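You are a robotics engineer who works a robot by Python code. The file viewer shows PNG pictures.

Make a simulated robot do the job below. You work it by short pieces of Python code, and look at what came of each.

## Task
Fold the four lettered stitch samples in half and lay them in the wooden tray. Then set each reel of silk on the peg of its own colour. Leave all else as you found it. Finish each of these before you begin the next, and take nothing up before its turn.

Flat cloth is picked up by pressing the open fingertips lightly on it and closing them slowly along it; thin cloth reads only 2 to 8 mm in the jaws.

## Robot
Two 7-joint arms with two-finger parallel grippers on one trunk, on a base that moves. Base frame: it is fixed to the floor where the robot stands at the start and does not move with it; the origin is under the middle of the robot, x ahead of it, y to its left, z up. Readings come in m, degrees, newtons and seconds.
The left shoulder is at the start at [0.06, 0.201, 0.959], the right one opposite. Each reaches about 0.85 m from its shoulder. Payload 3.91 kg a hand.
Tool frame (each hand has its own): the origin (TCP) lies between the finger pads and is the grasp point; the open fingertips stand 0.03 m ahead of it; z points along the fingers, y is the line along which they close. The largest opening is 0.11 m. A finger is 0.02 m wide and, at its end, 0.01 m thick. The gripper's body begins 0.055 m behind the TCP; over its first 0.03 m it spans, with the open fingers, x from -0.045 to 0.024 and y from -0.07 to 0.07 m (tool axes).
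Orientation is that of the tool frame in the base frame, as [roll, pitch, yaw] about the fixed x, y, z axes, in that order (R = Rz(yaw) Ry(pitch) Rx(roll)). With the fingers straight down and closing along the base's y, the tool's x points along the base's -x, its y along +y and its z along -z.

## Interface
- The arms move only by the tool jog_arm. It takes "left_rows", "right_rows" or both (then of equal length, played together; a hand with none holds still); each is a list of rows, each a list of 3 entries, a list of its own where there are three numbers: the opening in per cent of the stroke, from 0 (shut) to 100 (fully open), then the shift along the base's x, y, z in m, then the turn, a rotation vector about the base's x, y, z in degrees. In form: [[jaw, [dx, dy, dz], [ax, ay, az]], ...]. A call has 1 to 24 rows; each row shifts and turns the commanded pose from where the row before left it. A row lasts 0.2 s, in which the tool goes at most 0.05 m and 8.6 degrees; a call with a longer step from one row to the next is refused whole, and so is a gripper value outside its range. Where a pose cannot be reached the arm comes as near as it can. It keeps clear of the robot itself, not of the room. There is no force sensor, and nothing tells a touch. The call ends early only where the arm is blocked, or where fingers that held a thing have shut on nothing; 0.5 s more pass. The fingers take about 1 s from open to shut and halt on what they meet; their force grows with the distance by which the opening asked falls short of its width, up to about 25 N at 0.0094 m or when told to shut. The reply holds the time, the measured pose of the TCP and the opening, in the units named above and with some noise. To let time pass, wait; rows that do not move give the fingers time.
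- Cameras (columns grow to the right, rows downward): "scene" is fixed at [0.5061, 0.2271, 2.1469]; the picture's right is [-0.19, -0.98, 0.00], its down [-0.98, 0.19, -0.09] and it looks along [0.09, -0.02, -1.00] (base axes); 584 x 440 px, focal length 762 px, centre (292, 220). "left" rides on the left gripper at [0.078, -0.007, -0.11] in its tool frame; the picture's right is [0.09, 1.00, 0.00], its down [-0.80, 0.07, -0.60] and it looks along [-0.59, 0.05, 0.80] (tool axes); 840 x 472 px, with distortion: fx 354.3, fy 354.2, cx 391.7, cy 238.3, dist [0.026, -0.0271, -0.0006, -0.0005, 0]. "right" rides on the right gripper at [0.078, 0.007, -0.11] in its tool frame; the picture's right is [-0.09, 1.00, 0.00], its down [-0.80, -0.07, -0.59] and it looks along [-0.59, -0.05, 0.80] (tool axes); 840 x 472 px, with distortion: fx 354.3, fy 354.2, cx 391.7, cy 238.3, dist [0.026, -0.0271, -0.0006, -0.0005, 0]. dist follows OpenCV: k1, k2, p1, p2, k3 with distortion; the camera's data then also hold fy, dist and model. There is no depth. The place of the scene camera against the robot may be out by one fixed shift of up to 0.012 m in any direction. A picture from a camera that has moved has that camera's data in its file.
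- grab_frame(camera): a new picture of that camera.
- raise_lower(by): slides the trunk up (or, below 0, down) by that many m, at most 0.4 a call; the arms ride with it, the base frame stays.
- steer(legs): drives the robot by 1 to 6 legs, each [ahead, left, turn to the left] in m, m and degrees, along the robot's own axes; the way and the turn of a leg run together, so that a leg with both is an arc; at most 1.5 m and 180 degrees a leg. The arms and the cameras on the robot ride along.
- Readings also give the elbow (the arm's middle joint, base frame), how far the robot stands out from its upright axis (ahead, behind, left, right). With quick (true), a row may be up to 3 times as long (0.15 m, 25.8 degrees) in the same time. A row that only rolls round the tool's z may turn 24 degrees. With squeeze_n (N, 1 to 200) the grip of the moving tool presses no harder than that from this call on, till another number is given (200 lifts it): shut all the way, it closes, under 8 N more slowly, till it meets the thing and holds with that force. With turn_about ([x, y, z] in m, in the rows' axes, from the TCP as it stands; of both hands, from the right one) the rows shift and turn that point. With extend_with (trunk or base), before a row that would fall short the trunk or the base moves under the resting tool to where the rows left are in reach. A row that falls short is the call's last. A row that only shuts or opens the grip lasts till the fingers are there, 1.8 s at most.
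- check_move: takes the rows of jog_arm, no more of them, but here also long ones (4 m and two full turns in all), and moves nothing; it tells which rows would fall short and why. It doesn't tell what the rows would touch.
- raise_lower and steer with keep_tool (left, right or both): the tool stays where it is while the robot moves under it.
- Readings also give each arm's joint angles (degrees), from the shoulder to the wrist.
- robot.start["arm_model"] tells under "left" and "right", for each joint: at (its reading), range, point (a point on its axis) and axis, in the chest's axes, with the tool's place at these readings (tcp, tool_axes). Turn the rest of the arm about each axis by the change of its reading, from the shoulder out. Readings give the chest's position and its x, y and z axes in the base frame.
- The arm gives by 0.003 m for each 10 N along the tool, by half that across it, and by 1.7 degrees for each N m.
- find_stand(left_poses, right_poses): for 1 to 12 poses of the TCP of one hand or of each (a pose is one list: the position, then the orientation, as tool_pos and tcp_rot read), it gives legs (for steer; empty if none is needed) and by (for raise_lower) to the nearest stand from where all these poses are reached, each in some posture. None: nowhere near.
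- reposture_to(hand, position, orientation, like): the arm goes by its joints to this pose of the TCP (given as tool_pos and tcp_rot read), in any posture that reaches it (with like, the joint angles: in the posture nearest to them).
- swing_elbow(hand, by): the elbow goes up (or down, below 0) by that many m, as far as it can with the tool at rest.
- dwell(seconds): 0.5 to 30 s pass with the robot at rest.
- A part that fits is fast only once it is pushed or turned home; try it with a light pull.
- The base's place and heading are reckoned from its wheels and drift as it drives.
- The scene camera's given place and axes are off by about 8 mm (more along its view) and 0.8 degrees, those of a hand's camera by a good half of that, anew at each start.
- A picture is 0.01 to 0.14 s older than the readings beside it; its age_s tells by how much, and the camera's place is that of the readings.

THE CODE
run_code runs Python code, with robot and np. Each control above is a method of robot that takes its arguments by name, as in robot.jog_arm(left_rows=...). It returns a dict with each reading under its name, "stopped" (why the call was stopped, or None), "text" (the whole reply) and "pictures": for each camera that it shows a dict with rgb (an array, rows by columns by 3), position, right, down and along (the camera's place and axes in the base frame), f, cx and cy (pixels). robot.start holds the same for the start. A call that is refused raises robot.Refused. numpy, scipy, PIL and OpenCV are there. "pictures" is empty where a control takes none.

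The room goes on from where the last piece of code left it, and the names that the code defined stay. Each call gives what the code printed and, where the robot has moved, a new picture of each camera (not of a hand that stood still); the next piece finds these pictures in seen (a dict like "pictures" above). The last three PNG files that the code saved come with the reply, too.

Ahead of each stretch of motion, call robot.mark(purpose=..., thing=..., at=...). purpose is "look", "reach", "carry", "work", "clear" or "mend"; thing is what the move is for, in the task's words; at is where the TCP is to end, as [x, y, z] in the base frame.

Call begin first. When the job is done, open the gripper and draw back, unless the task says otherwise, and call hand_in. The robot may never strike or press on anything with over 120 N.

Request:
begin()

```text
The code runs in /workdir/runs/start0.
time: 0.0
left_tool_pos: [0.4107, 0.1731, 1.0391]
left_tcp_rot: [-180.0, -0.1, -180.0]
left_finger_gap: 0.11
left_joint angles: [-17.0, 11.5, 3.1, 91.8, -19.5, 84.2, 23.4]
left_elbow: [0.124, 0.296, 1.276]
right_tool_pos: [0.3643, -0.0977, 1.0321]
right_tcp_rot: [-180.0, 0.1, 180.0]
right_finger_gap: 0.11
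right_joint angles: [-27.6, 11.1, 5.8, 98.6, -18.0, 82.0, 37.6]
right_elbow: [0.118, -0.287, 1.28]
trunk travel left (down, up): [-0.403, 0.187]
robot x, y, heading: [-0.0013, -0.0002, 0.1]
stands out: [0.46, 0.29, 0.37, 0.36]
chest position: [0.0013, 0.0001, 0.9583]
chest axes: [[1.0, 0.0, -0.0014], [0.0, 1.0, -0.0001], [0.0014, 0.0001, 1.0]]
at 0 s; pictures: scene, right, left
```

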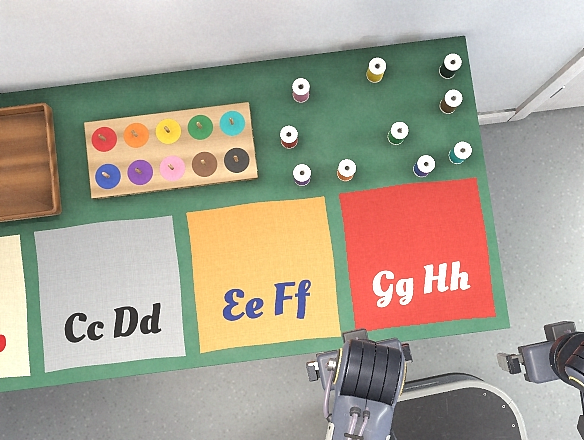

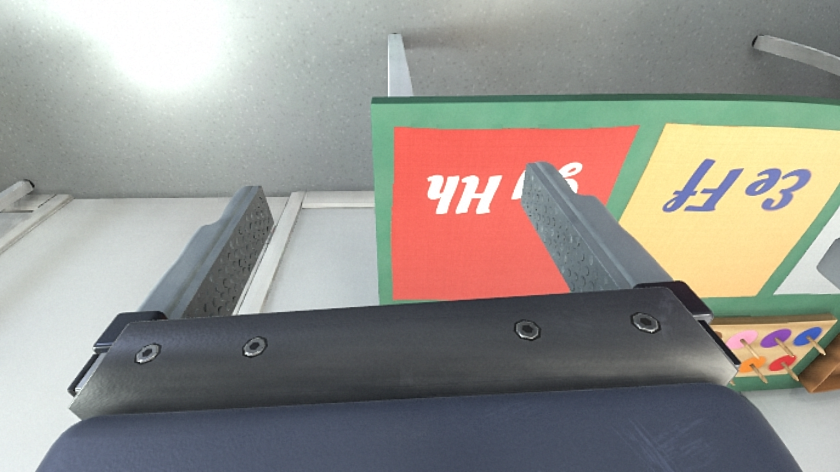

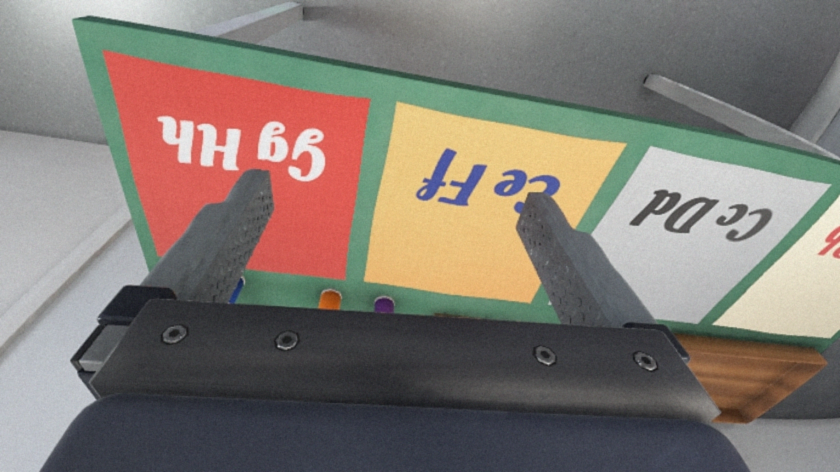

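```python
import json
s=robot.start
for k,v in s.items():
    if k=='pictures':
        for c,p in v.items():
            print(c,{kk:(vv if kk!='rgb' else vv.shape) for kk,vv in p.items()})
    else: print(k,v)
from PIL import Image
im=Image.fromarray(s['pictures']['scene']['rgb']).resize((584*3,440*3),Image.LANCZOS); im.save('scene3.png')
print([m for m in dir(robot) if not m.startswith('_')])
```

```text
stopped None
text time: 0.0
left_tool_pos: [0.4107, 0.1731, 1.0391]
left_tcp_rot: [-180.0, -0.1, -180.0]
left_finger_gap: 0.11
left_joint angles: [-17.0, 11.5, 3.1, 91.8, -19.5, 84.2, 23.4]
left_elbow: [0.124, 0.296, 1.276]
right_tool_pos: [0.3643, -0.0977, 1.0321]
right_tcp_rot: [-180.0, 0.1, 180.0]
right_finger_gap: 0.11
right_joint angles: [-27.6, 11.1, 5.8, 98.6, -18.0, 82.0, 37.6]
right_elbow: [0.118, -0.287, 1.28]
trunk travel left (down, up): [-0.403, 0.187]
robot x, y, heading: [-0.0013, -0.0002, 0.1]
stands out: [0.46, 0.29, 0.37, 0.36]
chest position: [0.0013, 0.0001, 0.9583]
chest axes: [[1.0, 0.0, -0.0014], [0.0, 1.0, -0.0001], [0.0014, 0.0001, 1.0]]
time 0.0
left_tool_pos [0.4107, 0.1731, 1.0391]
left_tcp_rot [-180.0, -0.1, -180.0]
left_finger_gap 0.11
left_joint angles [-17.0, 11.5, 3.1, 91.8, -19.5, 84.2, 23.4]
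left_elbow [0.124, 0.296, 1.276]
right_tool_pos [0.3643, -0.0977, 1.0321]
right_tcp_rot [-180.0, 0.1, 180.0]
right_finger_gap 0.11
right_joint angles [-27.6, 11.1, 5.8, 98.6, -18.0, 82.0, 37.6]
right_elbow [0.118, -0.287, 1.28]
trunk travel left (down, up) [-0.403, 0.187]
robot x, y, heading [-0.0013, -0.0002, 0.1]
stands out [0.46, 0.29, 0.37, 0.36]
chest position [0.0013, 0.0001, 0.9583]
chest axes [[1.0, 0.0, -0.0014], [0.0, 1.0, -0.0001], [0.0014, 0.0001, 1.0]]
scene {'position': array([0.5061, 0.2271, 2.1469]), 'right': array([-0.191 , -0.9816,  0.    ]), 'down': array([-0.9772,  0.1901, -0.0949]), 'along': array([ 0.0932, -0.0181, -0.9955]), 'f': 761.9, 'cx': 292.0, 'cy': 220.0, 'age_s': 0.05, 'rgb': (440, 584, 3)}
right {'position': array([ 0.286 , -0.0906,  1.1429]), 'right': array([ 0.0878,  0.9962, -0.    ]), 'down': array([ 0.8002, -0.0706,  0.5955]), 'along': array([ 0.5933, -0.0523, -0.8033]), 'f': 354.3, 'cx': 391.7, 'cy': 238.3, 'fy': 354.2, 'dist': array([ 0.026 , -0.0271, -0.0006, -0.0005,  0.    ]), 'model': 'radial', 'age_s': 0.025, 'rgb': (472, 840, 3)}
left {'position': array([0.3332, 0.1659, 1.1495]), 'right': array([-8.820e-02,  9.961e-01, -5.000e-04]), 'down': array([0.8014, 0.0713, 0.5939]), 'along': array([ 0.5916,  0.052 , -0.8046]), 'f': 354.3, 'cx': 391.7, 'cy': 238.3, 'fy': 354.2, 'dist': array([ 0.026 , -0.0271, -0.0006, -0.0005,  0.    ]), 'model': 'radial', 'age_s': 0.041, 'rgb': (472, 840, 3)}
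arm_model {'left': {'at': [-17.05, 11.5, 3.12, 91.85, -19.5, 84.18, 23.44], 'range': [[-129.0, 129.0], [-84.0, 118.0], [-147.0, 147.0], [2.0, 152.0], [-164.0, 164.0], [-115.0, 115.0], [-172.0, 172.0]], 'point': [[0.0589, 0.1461, -0.1509], [0.0587, 0.2013, 0.0003], [0.0779, 0.2298, 0.0957], [0.1227, 0.2963, 0.3183], [0.2138, 0.2568, 0.3084], [0.4075, 0.1729, 0.2872], [0.4077, 0.1729, 0.2172]], 'axis': [[-0.0013, 0.3428, 0.9394], [0.2936, 0.8981, -0.3273], [-0.1893, -0.281, -0.9409], [0.3442, 0.8784, -0.3316], [-0.9131, 0.3955, 0.0998], [0.3975, 0.9176, 0.0007], [-0.0018, 0.0001, 1.0]], 'slides': [False, False, False, False, False, False, False], 'tcp': [0.4079, 0.1729, 0.0822], 'tool_axes': [[-1.0, -0.0004, -0.0018], [-0.0004, 1.0, -0.0001], [0.0018, -0.0001, -1.0]]}, 'right': {'at': [-27.58, 11.11, 5.77, 98.57, -17.99, 82.02, 37.64], 'range': [[-129.0, 129.0], [-84.0, 118.0], [-147.0, 147.0], [2.0, 152.0], [-164.0, 164.0], [-115.0, 115.0], [-172.0, 172.0]], 'point': [[0.0589, -0.1463, -0.1509], [0.0587, -0.2015, 0.0003], [0.0759, -0.2272, 0.0969], [0.116, -0.287, 0.3222], [0.1943, -0.2266, 0.3087], [0.3607, -0.0981, 0.28], [0.361, -0.0981, 0.21]], 'axis': [[0.0013, 0.343, -0.9393], [-0.4633, 0.8326, 0.3034], [0.1695, -0.2528, 0.9526], [-0.5485, 0.7788, 0.3043], [0.7844, 0.6053, -0.1354], [-0.6111, 0.7915, -0.0018], [0.0038, 0.0006, -1.0]], 'slides': [False, False, False, False, False, False, False], 'tcp': [0.3615, -0.098, 0.075], 'tool_axes': [[-1.0, -0.0005, -0.0038], [-0.0005, 1.0, 0.0006], [0.0038, 0.0006, -1.0]]}}
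['Refused', 'start']
at 0 s; pictures: scene3.png
```

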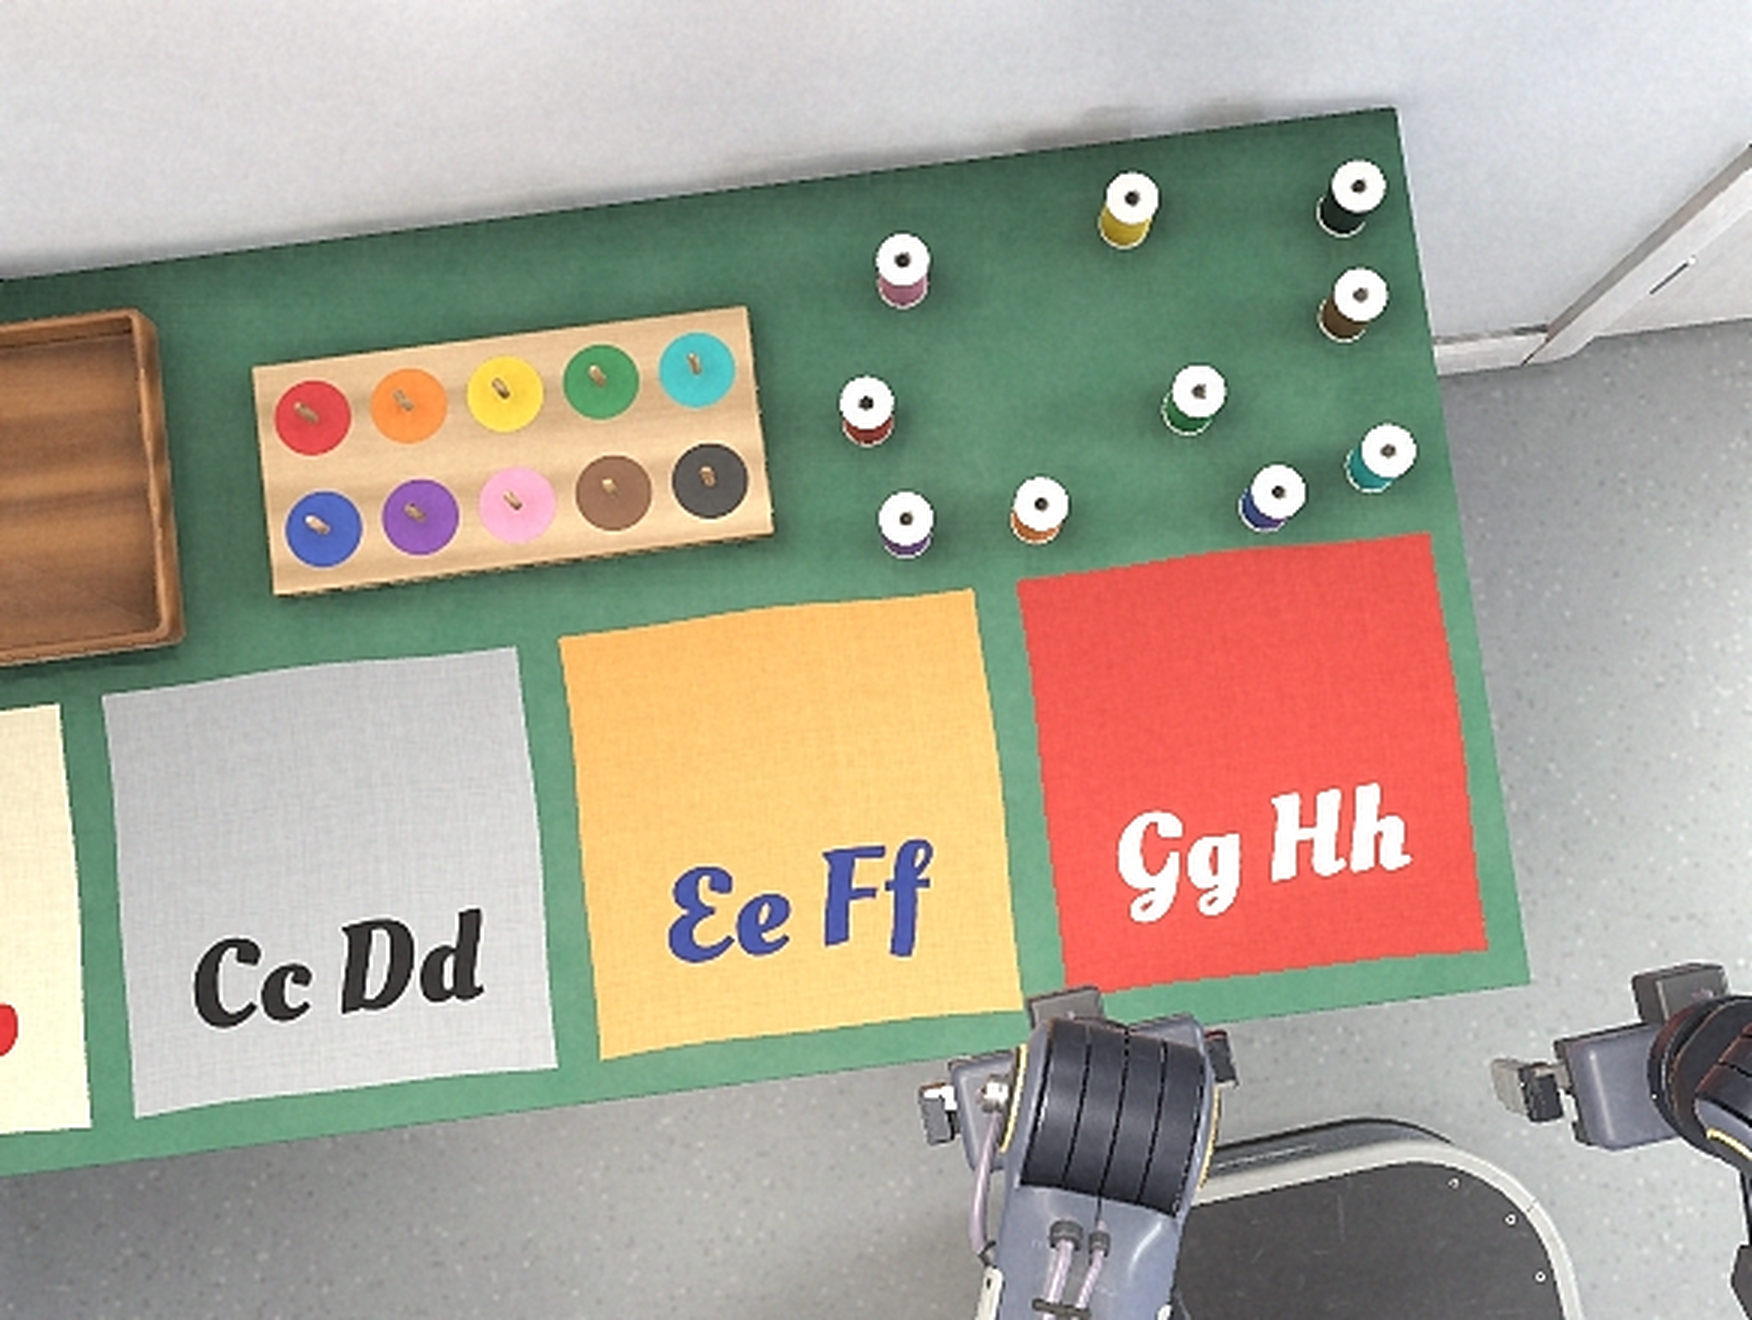

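```python
import cv2
from scipy.spatial.transform import Rotation as Rot
def Kd(p):
    K=np.array([[p['f'],0,p['cx']],[0,p.get('fy',p['f']),p['cy']],[0,0,1.]])
    d=np.array(p.get('dist',np.zeros(5)),float)
    return K,d
def Rc(p): return np.array([p['right'],p['down'],p['along']],float).T
def ray(p,u,v):
    K,d=Kd(p)
    xy=cv2.undistortPointsIter(np.array([[[u,v]]],float),K,d,None,None,(3,50,1e-9))[0,0]
    r=Rc(p)@np.array([xy[0],xy[1],1.]); return np.array(p['position'],float),r/np.linalg.norm(r)
def onz(p,u,v,z):
    o,r=ray(p,u,v); return o+r*(z-o[2])/r[2]
def proj(p,P):
    P=np.atleast_2d(np.array(P,float)); K,d=Kd(p)
    Q=(P-np.array(p['position']))@Rc(p)
    uv,_=cv2.projectPoints(Q,np.zeros(3),np.zeros(3),K,d); return uv[:,0]
def tri(obs):
    A=np.zeros((3,3));b=np.zeros(3);R=[]
    for p,u,v in obs:
        o,r=ray(p,u,v);M=np.eye(3)-np.outer(r,r);A+=M;b+=M@o;R.append((o,M))
    X=np.linalg.solve(A,b)
    return X,[round(float(np.linalg.norm(M@(X-o))),4) for o,M in R]
def crop(p,box,k,name):
    a=p['rgb'] if isinstance(p,dict) else p
    x0,y0,x1,y1=box
    Image.fromarray(a[y0:y1,x0:x1]).resize(((x1-x0)*k,(y1-y0)*k),Image.BICUBIC).save(name)
np.set_printoptions(precision=4,suppress=True,linewidth=160)
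P0=robot.start['pictures']; S0,L0,R0=P0['scene'],P0['left'],P0['right']
pts={'red_nr':[(S0,495.7,316),(L0,104,52),(R0,394,127)],
'red_nl':[(L0,370,98),(R0,639,126)],
'yel_nr':[(S0,341,336.5),(L0,397,102),(R0,665,124)],
'yel_nl':[(S0,200.5,353),(L0,626,143)],
'yel_fr':[(S0,324.5,196.7),(L0,364,282)],
'yel_fl':[(S0,186.5,212),(L0,531,303),(R0,756,295)],
'gry_nr':[(S0,185.3,355.7),(L0,650,147)],
'gry_nl':[(S0,45,372),(L0,830,183)],
'red_fl':[(S0,339.5,193.5),(L0,346,280)],
'red_fr':[(S0,477,178),(R0,393,299)],
'tab_nr':[(S0,510,327.5),(L0,77,24),(R0,372,103)]}
for k,o in pts.items(): print(k,*tri(o))
crop(L0,(0,0,840,472),2,'l.png');crop(R0,(0,0,840,472),2,'r.png')
```

```text
red_nr [ 0.4064 -0.1039  0.7875] [0.0174, 0.0125, 0.0055]
red_nl [0.4337 0.1527 0.7785] [0.0002, 0.0002]
yel_nr [0.4222 0.166  0.8053] [0.0108, 0.014, 0.006]
yel_nl [0.4378 0.3988 0.8263] [0.0033, 0.0033]
yel_fr [0.6606 0.1481 0.8073] [0.0098, 0.0098]
yel_fl [0.6832 0.3865 0.7995] [0.0027, 0.0069, 0.0048]
gry_nr [0.4391 0.4249 0.8251] [0.0042, 0.0042]
gry_nl [0.4602 0.6708 0.8068] [0.0072, 0.0072]
red_fl [0.6621 0.1224 0.8038] [0.0115, 0.0115]
red_fr [ 0.6409 -0.1269  0.8056] [0.0074, 0.0074]
tab_nr [ 0.3833 -0.1249  0.7814] [0.0193, 0.0135, 0.0065]
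at 0 s; pictures: l.png, r.png
```

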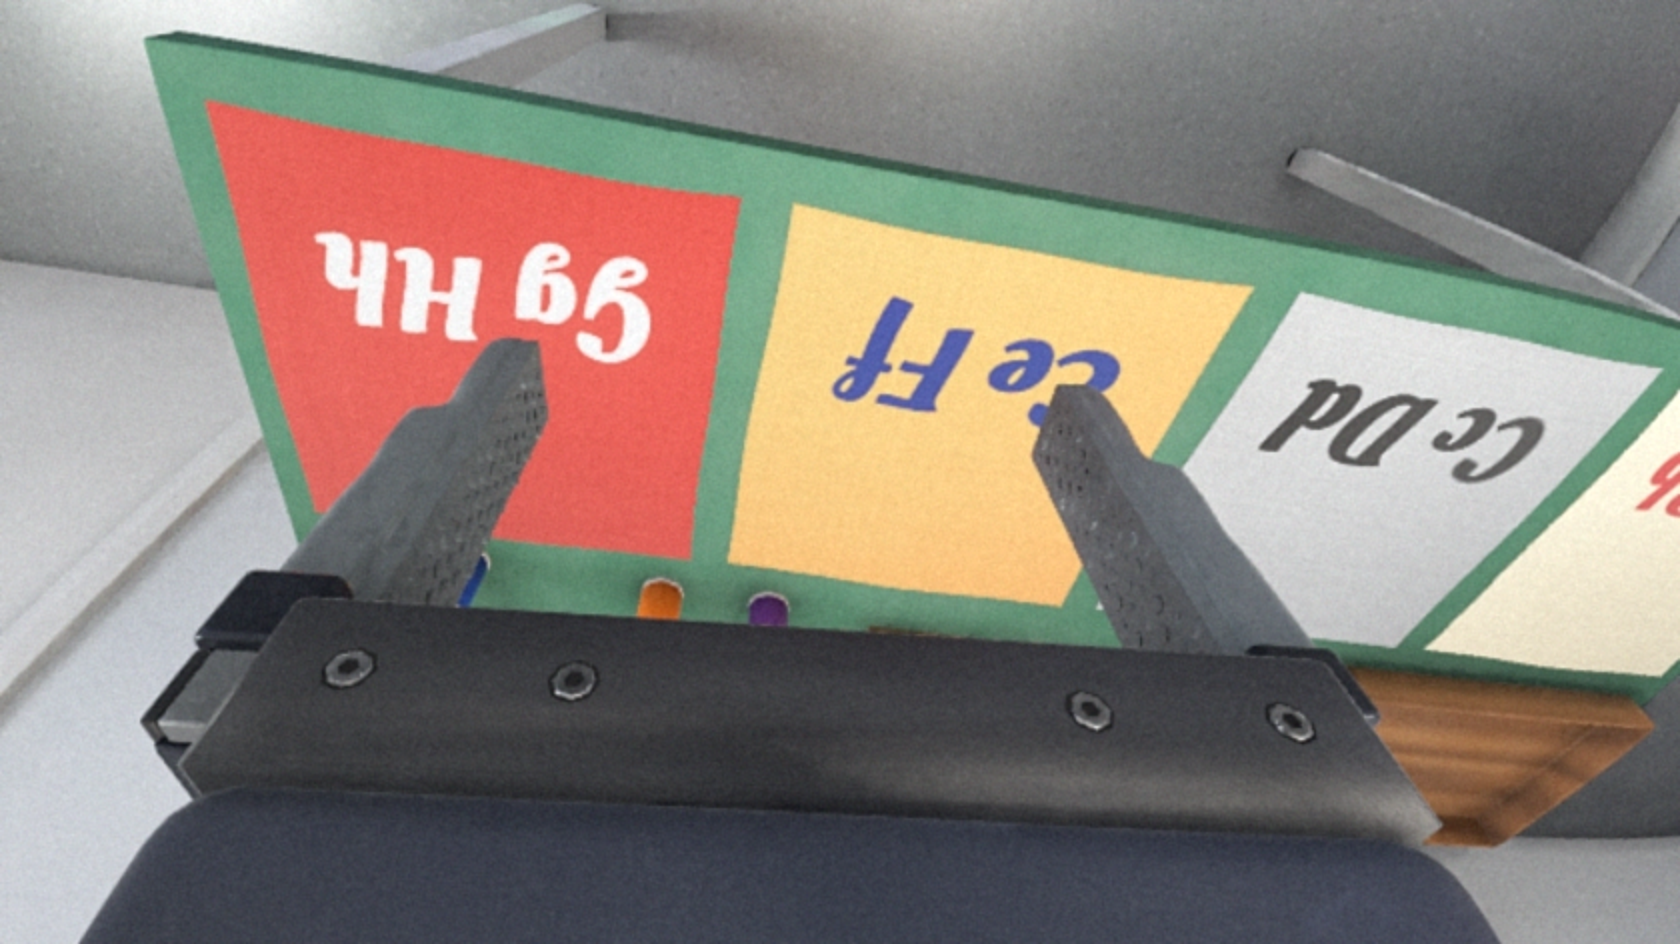

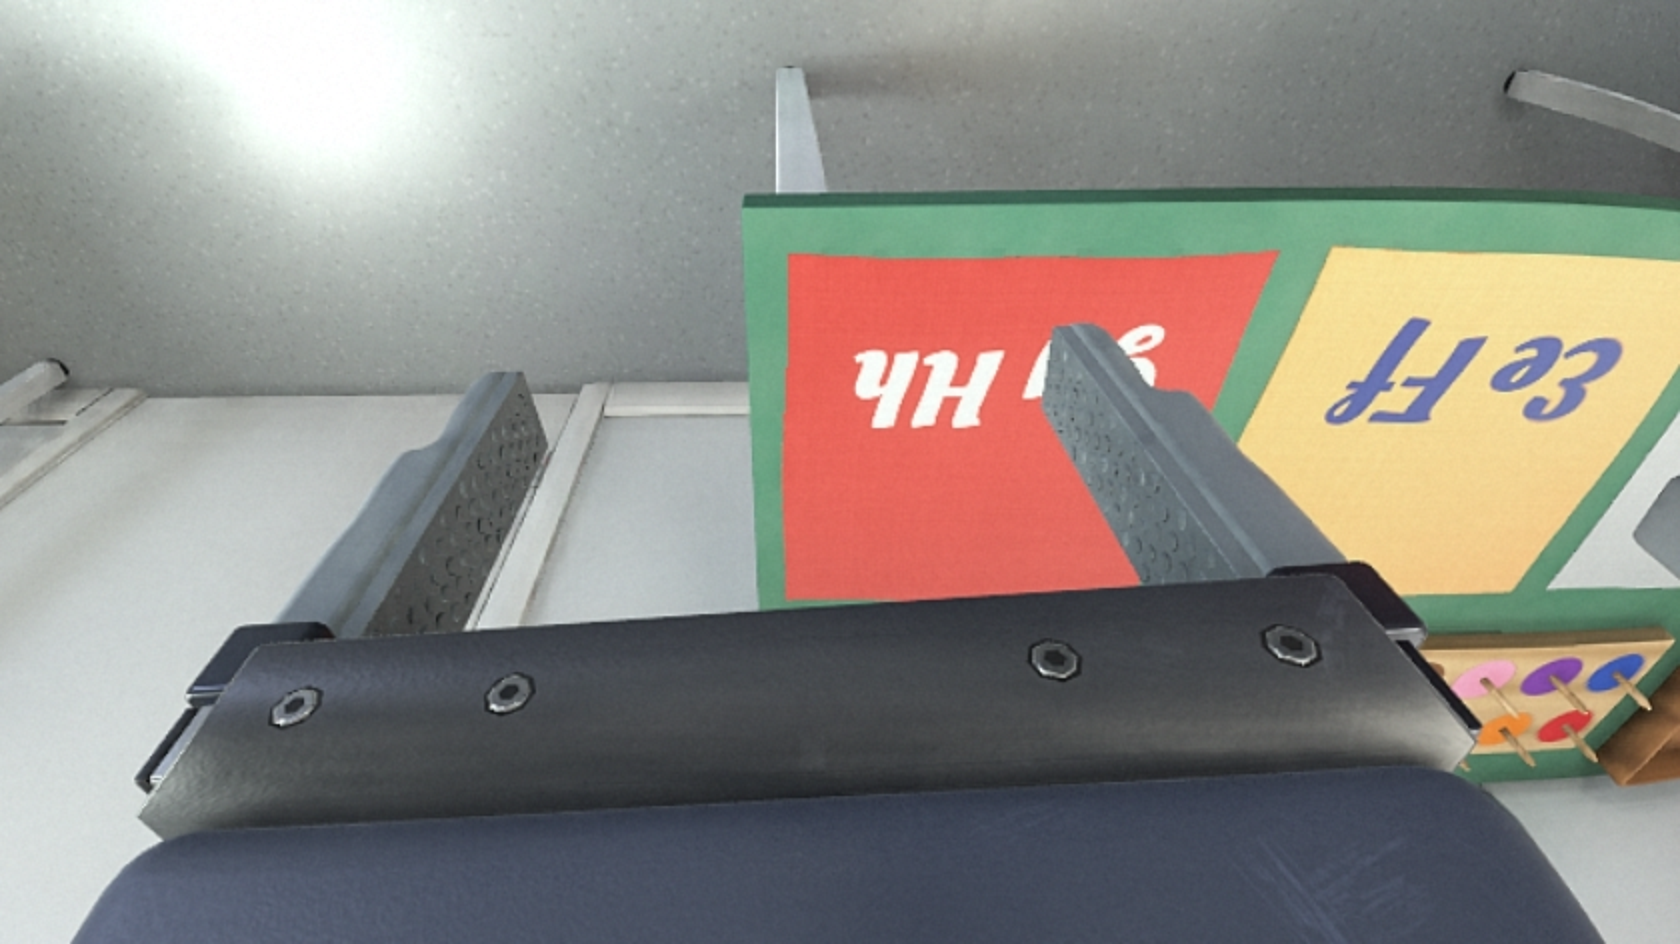

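```python
def rect(p,z,x0,x1,y0,y1,res=0.001):
    # top view: rows = decreasing x, cols = decreasing y
    xs=np.arange(x1,x0,-res); ys=np.arange(y1,y0,-res)
    X,Y=np.meshgrid(xs,ys,indexing='ij')
    P=np.stack([X,Y,np.full_like(X,z)],-1).reshape(-1,3)
    uv,ok=projf(p,P)
    uv[~ok]=-100
    m=uv.reshape(X.shape+(2,)).astype(np.float32)
    return cv2.remap(p['rgb'],m[...,0],m[...,1],cv2.INTER_CUBIC)
def projf(p,P):
    Q=(np.atleast_2d(P)-np.array(p['position']))@Rc(p)
    K,d=Kd(p); zz=np.maximum(Q[:,2],1e-6)
    x=Q[:,0]/zz;y=Q[:,1]/zz;r2=x*x+y*y
    ok=(Q[:,2]>0.005)&(r2<(2.6 if d[0]!=0 else 100))
    k=1+d[0]*r2+d[1]*r2*r2
    xd=x*k+2*d[2]*x*y+d[3]*(r2+2*x*x); yd=y*k+d[2]*(r2+2*y*y)+2*d[3]*x*y
    return np.stack([K[0,0]*xd+K[0,2],K[1,1]*yd+K[1,2]],-1),ok
ims=[rect(p,0.785,0.3,1.05,-0.2,1.15) for p in (S0,L0,R0)]
for n,i in zip('slr',ims): Image.fromarray(i).save(f'rect_{n}.png')
```

```text
at 0 s; pictures: rect_s.png, rect_l.png, rect_r.png
```

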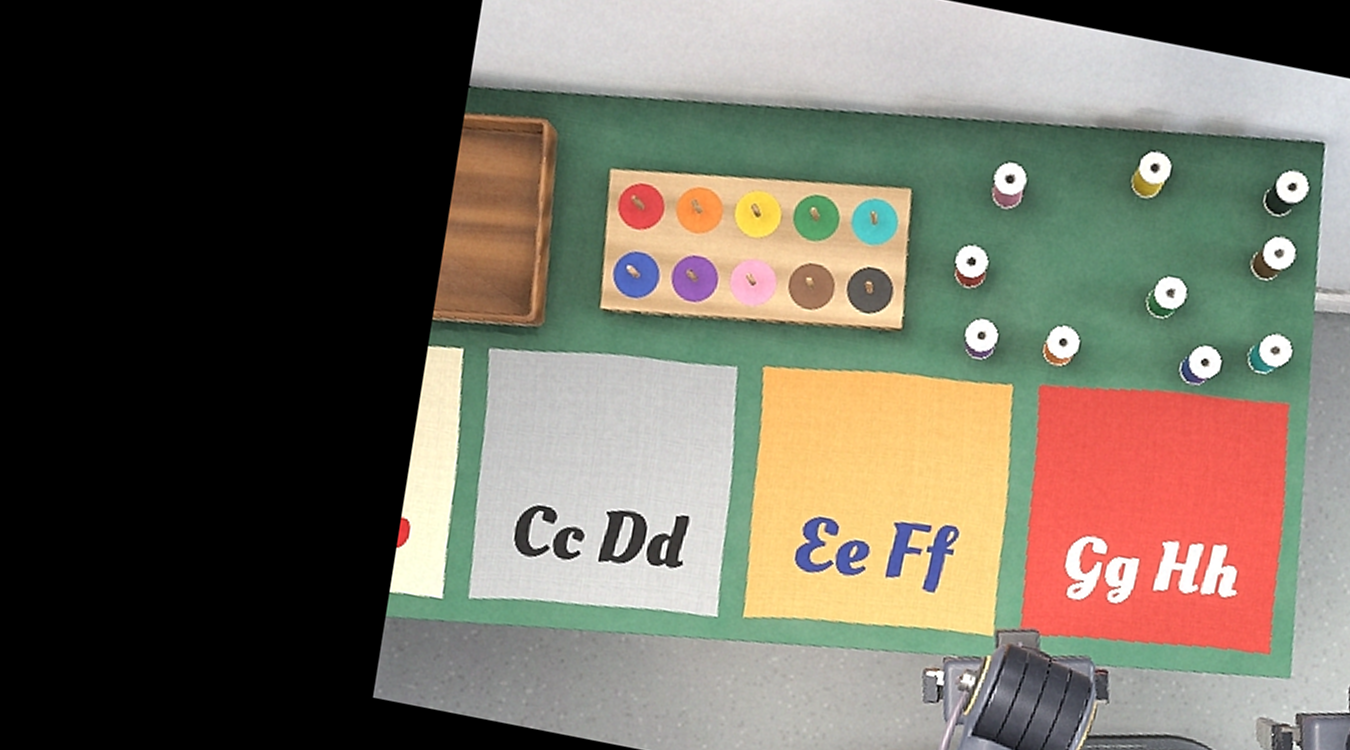

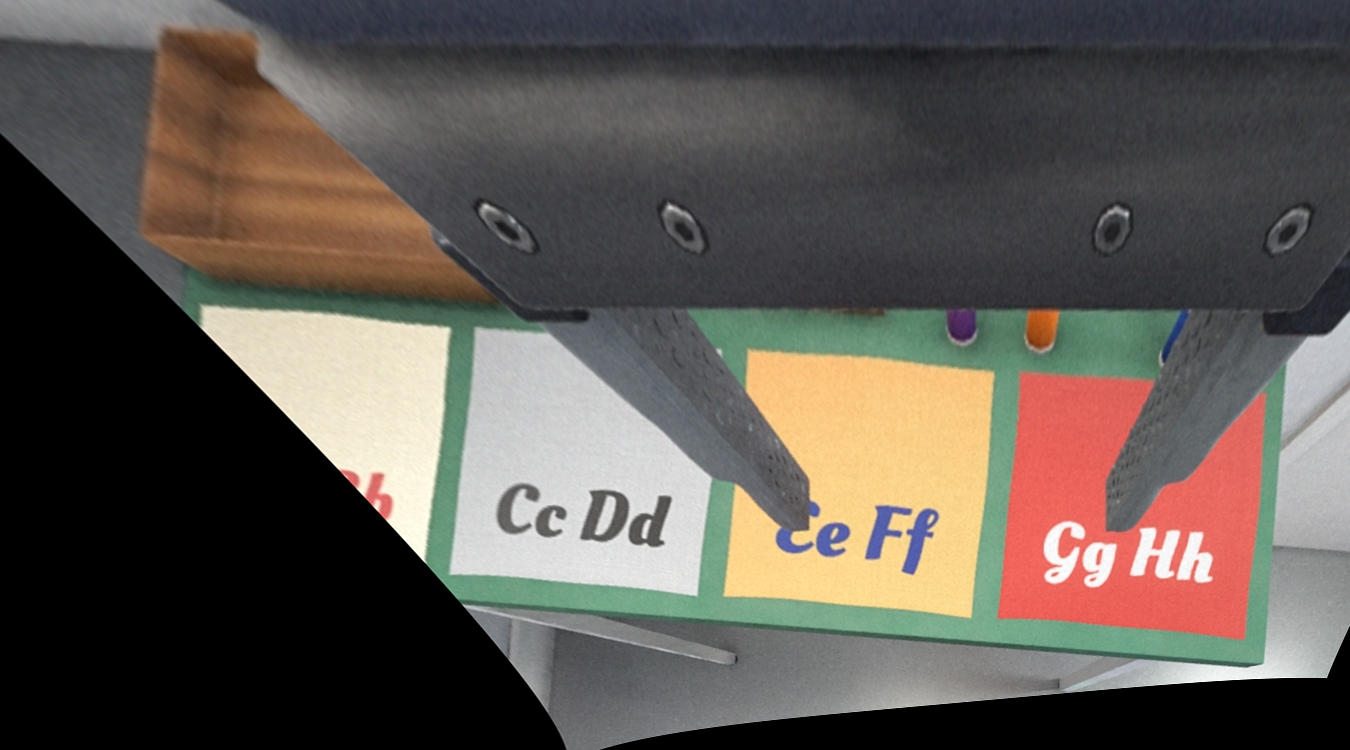

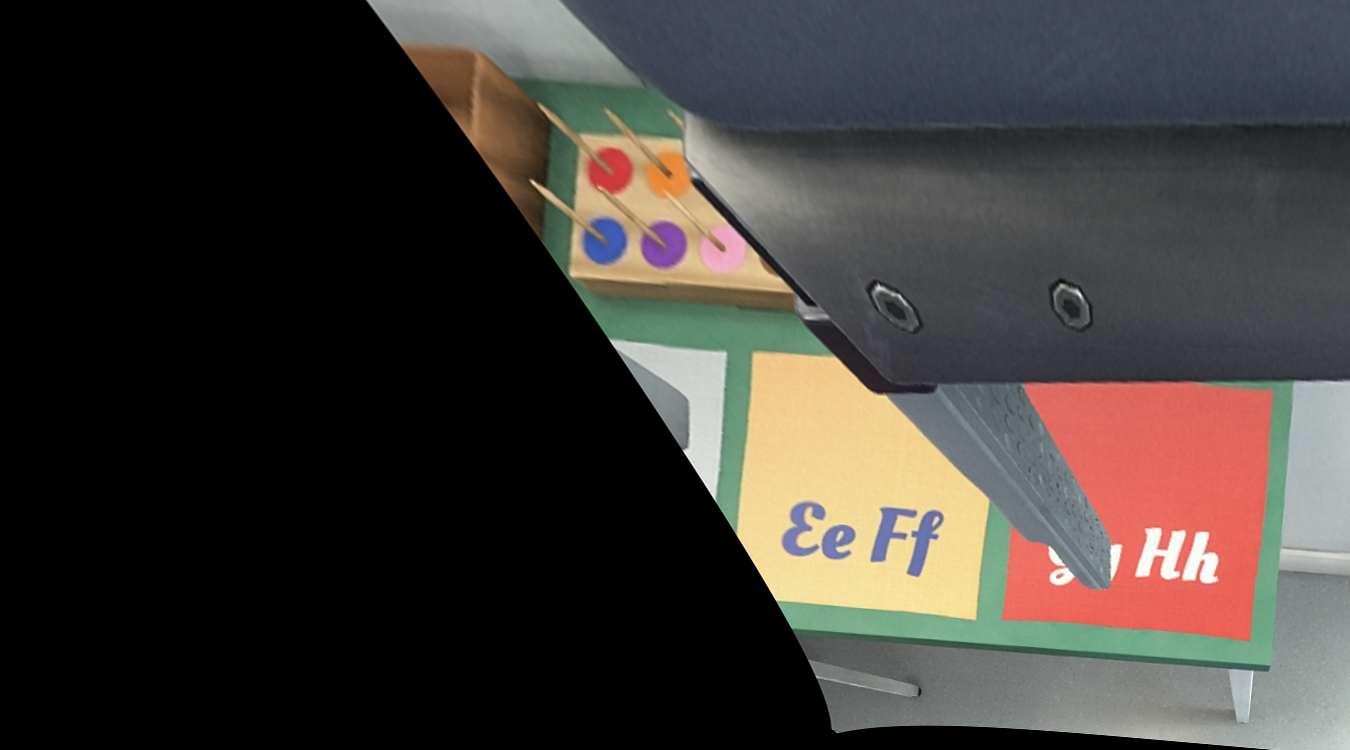

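```python
from scipy.optimize import least_squares
CAL={'scene':np.zeros(6),'left':np.zeros(6),'right':np.zeros(6)}
def cor(p,cam,c=None,T=None):
    c=CAL[cam] if c is None else c
    R=Rc(p); U,_,Vt=np.linalg.svd(R); R=U@Vt
    R2=R@Rot.from_rotvec(c[3:]).as_matrix(); pos=np.array(p['position'])+R@c[:3]
    if T is not None:
        Z=Rot.from_rotvec([0,0,T[2]]).as_matrix(); R2=Z@R2; pos=Z@pos+np.array([T[0],T[1],0])
    q=dict(p); q.update(position=pos,right=R2[:,0],down=R2[:,1],along=R2[:,2]); return q
def gmag(im):
    f=cv2.GaussianBlur(im.astype(np.float32),(0,0),1.5)
    gx=cv2.Sobel(f,cv2.CV_32F,1,0);gy=cv2.Sobel(f,cv2.CV_32F,0,1)
    return np.sqrt((gx**2+gy**2).sum(-1))
def match(pa,Xa,pb,Xb,z,h=0.018,sr=0.012,res=0.001):
    A=rect(pa,z,Xa[0]-h,Xa[0]+h,Xa[1]-h,Xa[1]+h,res)
    B=rect(pb,z,Xb[0]-h-sr,Xb[0]+h+sr,Xb[1]-h-sr,Xb[1]+h+sr,res)
    r=cv2.matchTemplate(gmag(B),gmag(A),cv2.TM_CCOEFF_NORMED)
    i,j=np.unravel_index(r.argmax(),r.shape)
    if not(0<i<r.shape[0]-1 and 0<j<r.shape[1]-1): return None,0
    di=0.5*(r[i-1,j]-r[i+1,j])/(r[i-1,j]-2*r[i,j]+r[i+1,j]); dj=0.5*(r[i,j-1]-r[i,j+1])/(r[i,j-1]-2*r[i,j]+r[i,j+1])
    return np.array([Xb[0]+sr-(i+di)*res,Xb[1]+sr-(j+dj)*res,z]),float(r[i,j])
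feat_px={'red_nr':(1270,653),'red_fr':(1289,405),'red_fl':(1039,385),'yel_fr':(1013,385),'yel_fl':(763,367),'yel_nl':(744,617),'yel_nr':(993,634),
'gry_nr':(718,616),'gry_fr':(738,366),'gry_fl':(489,349),'gry_nl':(469,597),'crm_fr':(464,348),
'C':(533,530),'c':(575,545),'D':(630,535),'d':(670,550),'E':(815,545),'e':(852,560),'F':(908,545),'f':(942,550),'f2':(932,580),'G':(1085,560),'g':(1120,585),'H':(1178,565),'h':(1220,580)}
Z0=0.785
FE={k:np.array([1.05-r*0.001,1.15-c*0.001,Z0]) for k,(c,r) in feat_px.items()}
OBS=[]  # (name, cam, pic, uv, stand)
for k,X in FE.items():
    OBS.append((k,'scene',S0,projf(S0,X)[0][0],0))
    for cam,p,off in(('left',L0,(0.018,0.02)),('right',R0,(0.016,0.016))):
        Y,sc=match(S0,X,p,X+[*off,0],Z0)
        if Y is not None and sc>0.8:
            OBS.append((k,cam,p,projf(p,Y)[0][0],0)); print(k,cam,(Y-X)[:2],round(sc,2))
```

```text
red_nr left [0.0142 0.0254] 0.96
red_nr right [0.013  0.0197] 0.98
red_fl left [0.013  0.0191] 0.98
yel_fr left [0.0136 0.0188] 0.96
yel_fl left [0.0168 0.0158] 0.97
yel_fl right [0.0149 0.0109] 0.98
yel_nl left [0.0206 0.0198] 0.98
gry_nr left [0.021  0.0197] 0.98
gry_fr right [0.015  0.0106] 0.96
gry_fl left [0.0208 0.0143] 0.93
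crm_fr left [0.0215 0.0131] 0.93
C left [0.0221 0.0172] 0.86
c left [0.0218 0.0176] 0.9
D left [0.021  0.0179] 0.91
d left [0.0207 0.018 ] 0.93
E right [0.0159 0.0131] 0.9
e left [0.0183 0.0195] 0.89
e right [0.0156 0.0139] 0.91
F left [0.017  0.0198] 0.94
F right [0.0149 0.0146] 0.94
f left [0.0169 0.0201] 0.93
f right [0.015  0.0152] 0.93
f2 left [0.0182 0.0203] 0.98
f2 right [0.0159 0.0152] 0.98
G left [0.0151 0.0217] 0.87
g left [0.015  0.0225] 0.88
H left [0.0142 0.0232] 0.91
H right [0.0135 0.0177] 0.91
h left [0.0138 0.0239] 0.92
h right [0.0134 0.0183] 0.92
at 0 s; pictures: none, as the robot has not moved
```

```python
def Rtool(rpy): return Rot.from_euler('xyz',rpy,degrees=True).as_matrix()
def toolcam(p,pos,rpy):
    R=Rtool(rpy); q=dict(p)
    q.update(position=R.T@(np.array(p['position'])-pos),right=R.T@p['right'],down=R.T@p['down'],along=R.T@p['along']); return q
TL=toolcam(L0,np.array(s['left_tool_pos']),s['left_tcp_rot']); TR=toolcam(R0,np.array(s['right_tool_pos']),s['right_tcp_rot'])
for T in (TL,TR):
    print(T['position'],T['right'],T['down'],T['along'])
    print(projf(T,np.array([[.01,-.055,.03],[-.01,-.055,.03],[.01,.055,.03],[-.01,.055,.03]]))[0])
def mont(items,name,k=6,h=30):
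    out=[]
    for p,u,v in items:
        a=p['rgb']; u=int(round(u));v=int(round(v))
        a=np.pad(a,((h,h),(h,h),(0,0)))
        c=cv2.resize(a[v:v+2*h,u:u+2*h],None,fx=k,fy=k,interpolation=cv2.INTER_CUBIC); out.append(c)
    n=4
    while len(out)%n: out.append(np.zeros_like(out[0]))
    Image.fromarray(np.vstack([np.hstack(out[i:i+n]) for i in range(0,len(out),n)])).save(name)
mont([(L0,265,185),(L0,530,210),(R0,262,205),(R0,530,180),(L0,175,334),(L0,287,340),(L0,545,355),(L0,645,361),(R0,147,353),(R0,255,346),(R0,527,330),(R0,646,323)],'m.png')
```

```text
[ 0.0777 -0.0072 -0.1103] [0.0882 0.9961 0.0007] [-0.8004  0.0713 -0.5953] [-0.593   0.052   0.8036]
[[265.0854 160.8358]
 [270.5992 201.643 ]
 [519.3717 181.6148]
 [506.5165 219.511 ]]
[ 0.0781  0.0071 -0.1109] [-0.0878  0.9962  0.0002] [-0.8012 -0.0706 -0.5941] [-0.5919 -0.0523  0.8043]
[[265.0566 182.125 ]
 [277.7658 219.8561]
 [518.0262 161.7385]
 [512.5733 202.2858]]
at 0 s; pictures: m.png
```

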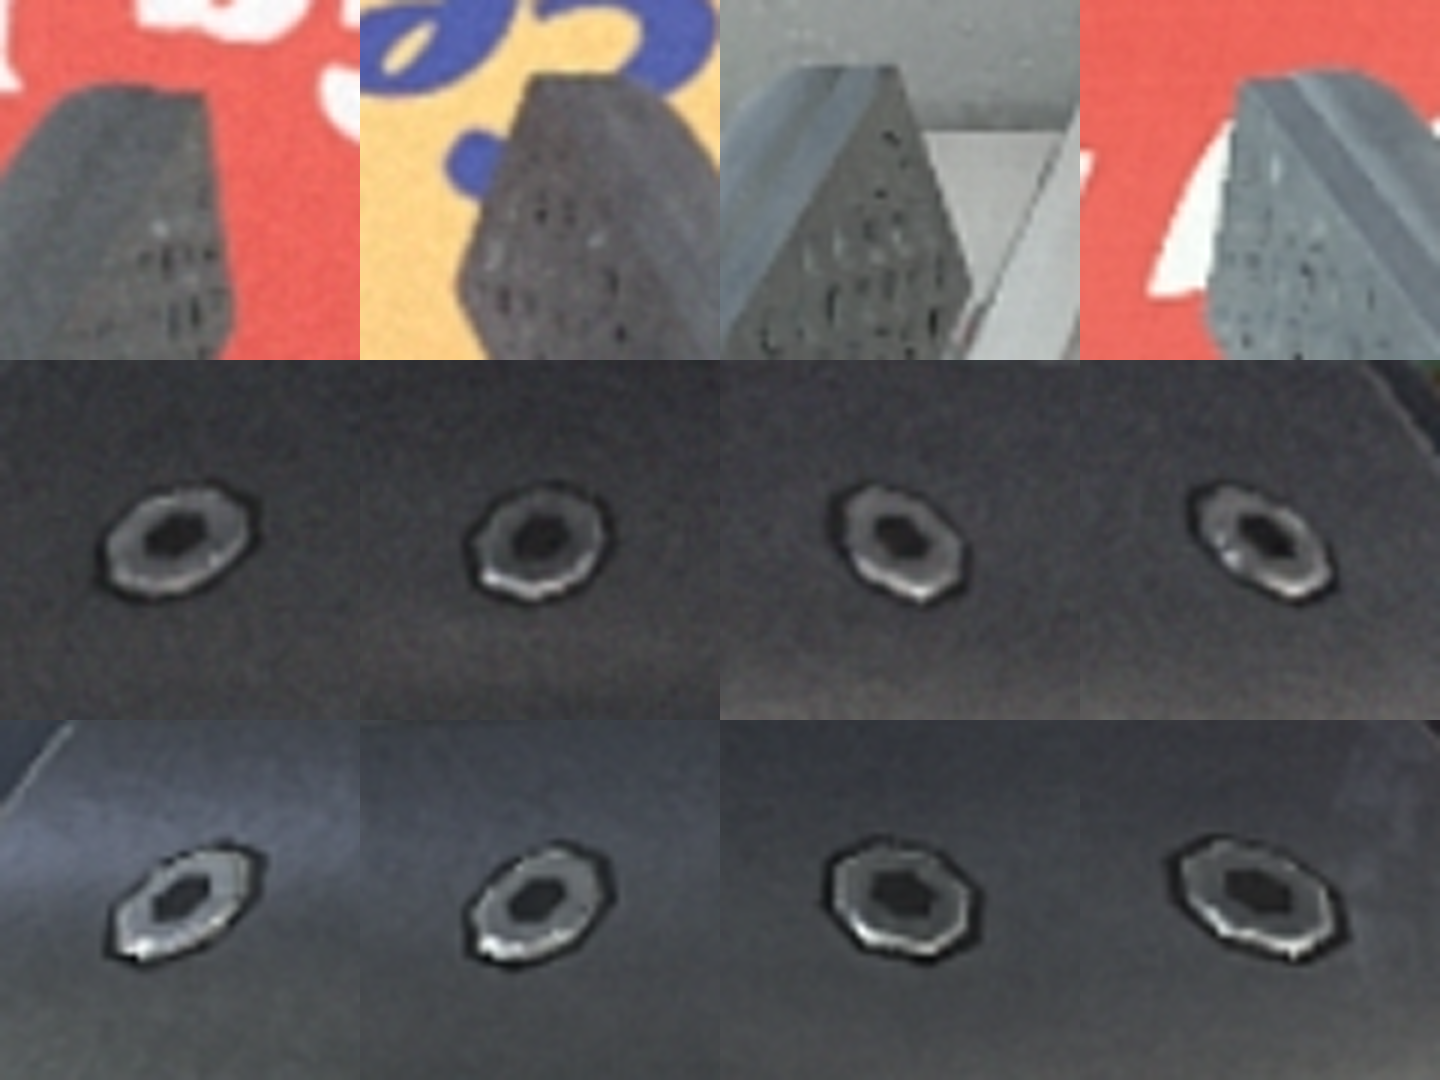

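```python
GOBS={'left':(TL,np.array([[268.7,170.4],[273.7,207.9],[527.9,192.1],[515.9,227.9],[174.3,333.2],[286.4,339.2],[544.7,354],[644.2,360]])),
'right':(TR,np.array([[260.4,185.6],[273.6,222.9],[525.9,163.3],[520.4,202.1],[147,352.2],[254.4,345.2],[526.6,328.8],[645.5,321.5]]))}
G0=np.array([0.009,0.055,0.03,0.024,-0.065,0.024,0.043]); GS=np.array([0.001,0.0007,0.0007,0.004,0.01,0.01,0.01])
def gpts(g):
    return np.array([[g[0],-g[1],g[2]],[-g[0],-g[1],g[2]],[g[0],g[1],g[2]],[-g[0],g[1],g[2]],[g[3],-g[6],g[4]],[g[3],-g[5],g[4]],[g[3],g[5],g[4]],[g[3],g[6],g[4]]])
ST={0:np.zeros(3)}
def BA(OBS,verbose=True,zprior=None):
    global Z0
    names=sorted({o[0] for o in OBS}); ni={n:i for i,n in enumerate(names)}
    stands=sorted({o[4] for o in OBS}-{0}); 
    pics={}
    for o in OBS: pics.setdefault(id(o[2]),[o[1],o[2],o[4],[],[]]); pics[id(o[2])][3].append(ni[o[0]]); pics[id(o[2])][4].append(o[3])
    pl=list(pics.values()); hp=[i for i,p in enumerate(pl) if p[0]!='scene']
    x0=np.concatenate([CAL['scene'],CAL['left'],CAL['right'],[Z0],G0,np.concatenate([FE[n][:2] for n in names])]+[ST.get(k,np.zeros(3)) for k in stands]+[np.zeros(6*len(hp))])
    n1=26+2*len(names); n2=n1+3*len(stands)
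    def f(x,det=False):
        c={'scene':x[:6],'left':x[6:12],'right':x[12:18]}; z=x[18]; g=x[19:26]
        P=np.c_[x[26:n1].reshape(-1,2),np.full(len(names),z)]
        T={0:None}; T.update({k:x[n1+3*i:n1+3*i+3] for i,k in enumerate(stands)})
        e=x[n2:].reshape(-1,6)
        r=[];D=[]
        for i,(cam,p,st,idx,uv) in enumerate(pl):
            cc=c[cam]+(e[hp.index(i)] if cam!='scene' else 0)
            d=projf(cor(p,cam,cc,T[st] if cam!='scene' else None),P[idx])[0]-np.array(uv); r.append(d.ravel()/(0.3 if cam=='scene' else 0.5)); D.append((cam,st,len(idx),np.sqrt((d**2).mean()).round(2)))
        for cam,(Tt,uv) in GOBS.items():
            d=projf(cor(Tt,cam,c[cam]),gpts(g))[0]-uv; r.append(d.ravel()/0.8); D.append((cam,'grip',np.sqrt((d**2).mean()).round(2)))
        r+= [c['scene'][:3]/0.01,c['scene'][3:]/0.012,c['left'][:3]/0.003,c['left'][3:]/0.007,c['right'][:3]/0.003,c['right'][3:]/0.007,(g-G0)/GS]
        r.append((e/np.array([.0006]*3+[.0015]*3)).ravel())
        for k in stands: r.append(T[k]/np.array([.03,.03,.03]))
        if zprior: r.append([(z-zprior[0])/zprior[1]])
        return D if det else np.concatenate(r)
    R=least_squares(f,x0,loss='soft_l1',f_scale=2,x_scale=0.001); x=R.x
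    sd=np.sqrt(np.diag(np.linalg.inv(R.jac.T@R.jac)))
    CAL.update(scene=x[:6],left=x[6:12],right=x[12:18]); Z0=x[18]
    for n in names: FE[n]=np.r_[x[26+2*ni[n]:28+2*ni[n]],Z0]
    for i,k in enumerate(stands): ST[k]=x[n1+3*i:n1+3*i+3]
    if verbose:
        for i,k in enumerate(CAL): print(k,CAL[k][:3]*1000,np.degrees(CAL[k][3:]),'sd',sd[6*i:6*i+3]*1000,np.degrees(sd[6*i+3:6*i+6]))
        print('z',Z0,sd[18],'g',x[19:26]); print(f(x,True)); print(ST)
BA(OBS)
for k in FE:
    if '_' in k: print(k,FE[k])
```

```text
scene [-5.551  -4.3827  5.5842] [ 0.3899 -0.593   0.6485] sd [6.9378 8.4309 5.0397] [0.3656 0.307  0.1163]
left [-2.958  -4.4314  0.5652] [-0.2809  0.0663 -0.1653] sd [0.3767 0.5963 1.7922] [0.1484 0.1247 0.0864]
right [-1.8289 -1.048   4.8197] [0.0976 0.3254 0.218 ] sd [0.2272 0.6007 1.7568] [0.1541 0.0954 0.0853]
z 0.7794157497622142 0.0025487851319581974 g [ 0.0094  0.0559  0.0296  0.0225 -0.0641  0.0255  0.0464]
[('scene', 0, 25, np.float64(0.05)), ('left', 0, 20, np.float64(0.1)), ('right', 0, 10, np.float64(0.08)), ('left', 'grip', np.float64(0.35)), ('right', 'grip', np.float64(0.37))]
{0: array([0., 0., 0.])}
red_nr [ 0.4117 -0.0999  0.7794]
red_fr [ 0.6591 -0.122   0.7794]
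red_fl [0.6818 0.1272 0.7794]
yel_fr [0.6822 0.1532 0.7794]
yel_fl [0.7031 0.4035 0.7794]
yel_nl [0.4529 0.4249 0.7794]
yel_nr [0.4334 0.1759 0.7794]
gry_nr [0.4542 0.451  0.7794]
gry_fr [0.7044 0.4287 0.7794]
gry_fl [0.7244 0.6792 0.7794]
gry_nl [0.4756 0.701  0.7794]
crm_fr [0.7259 0.704  0.7794]
at 0 s; pictures: none, as the robot has not moved
```

```python
Sc,Lc,Rcc=cor(S0,'scene'),cor(L0,'left'),cor(R0,'right')
crop(S0,(0,90,280,240),5,'a.png'); crop(L0,(660,310,840,440),7,'b.png'); crop(R0,(700,300,840,410),9,'c.png')
for z in (0.2,0.3): print(z,onz(Sc,460,374,z),onz(Sc,400,384,z),onz(Sc,524,430,z))
print('table',onz(Sc,510,327.5,Z0),onz(Sc,465.3,36,Z0),onz(Sc,0,92.5,Z0),onz(Sc,0,391.5,Z0))
print('legs',onz(Lc,300,10,0),onz(Rcc,395,35,0),onz(Lc,648,80,0),onz(Rcc,757,42,0))
```

```text
0.2 [ 0.246  -0.1206  0.2   ] [0.2519 0.0317 0.2   ] [ 0.0807 -0.2454  0.2   ]
0.3 [ 0.2597 -0.1025  0.3   ] [0.2653 0.042  0.3   ] [ 0.103  -0.2209  0.3   ]
table [ 0.3866 -0.1199  0.7794] [ 0.9201 -0.1614  0.7794] [0.9905 0.6969 0.7794] [0.4576 0.7847 0.7794]
legs [ 0.4351 -0.0789  0.    ] [ 0.4239 -0.0873  0.    ] [0.5179 0.9548 0.    ] [0.5221 0.9556 0.    ]
at 0 s; pictures: a.png, b.png, c.png
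```

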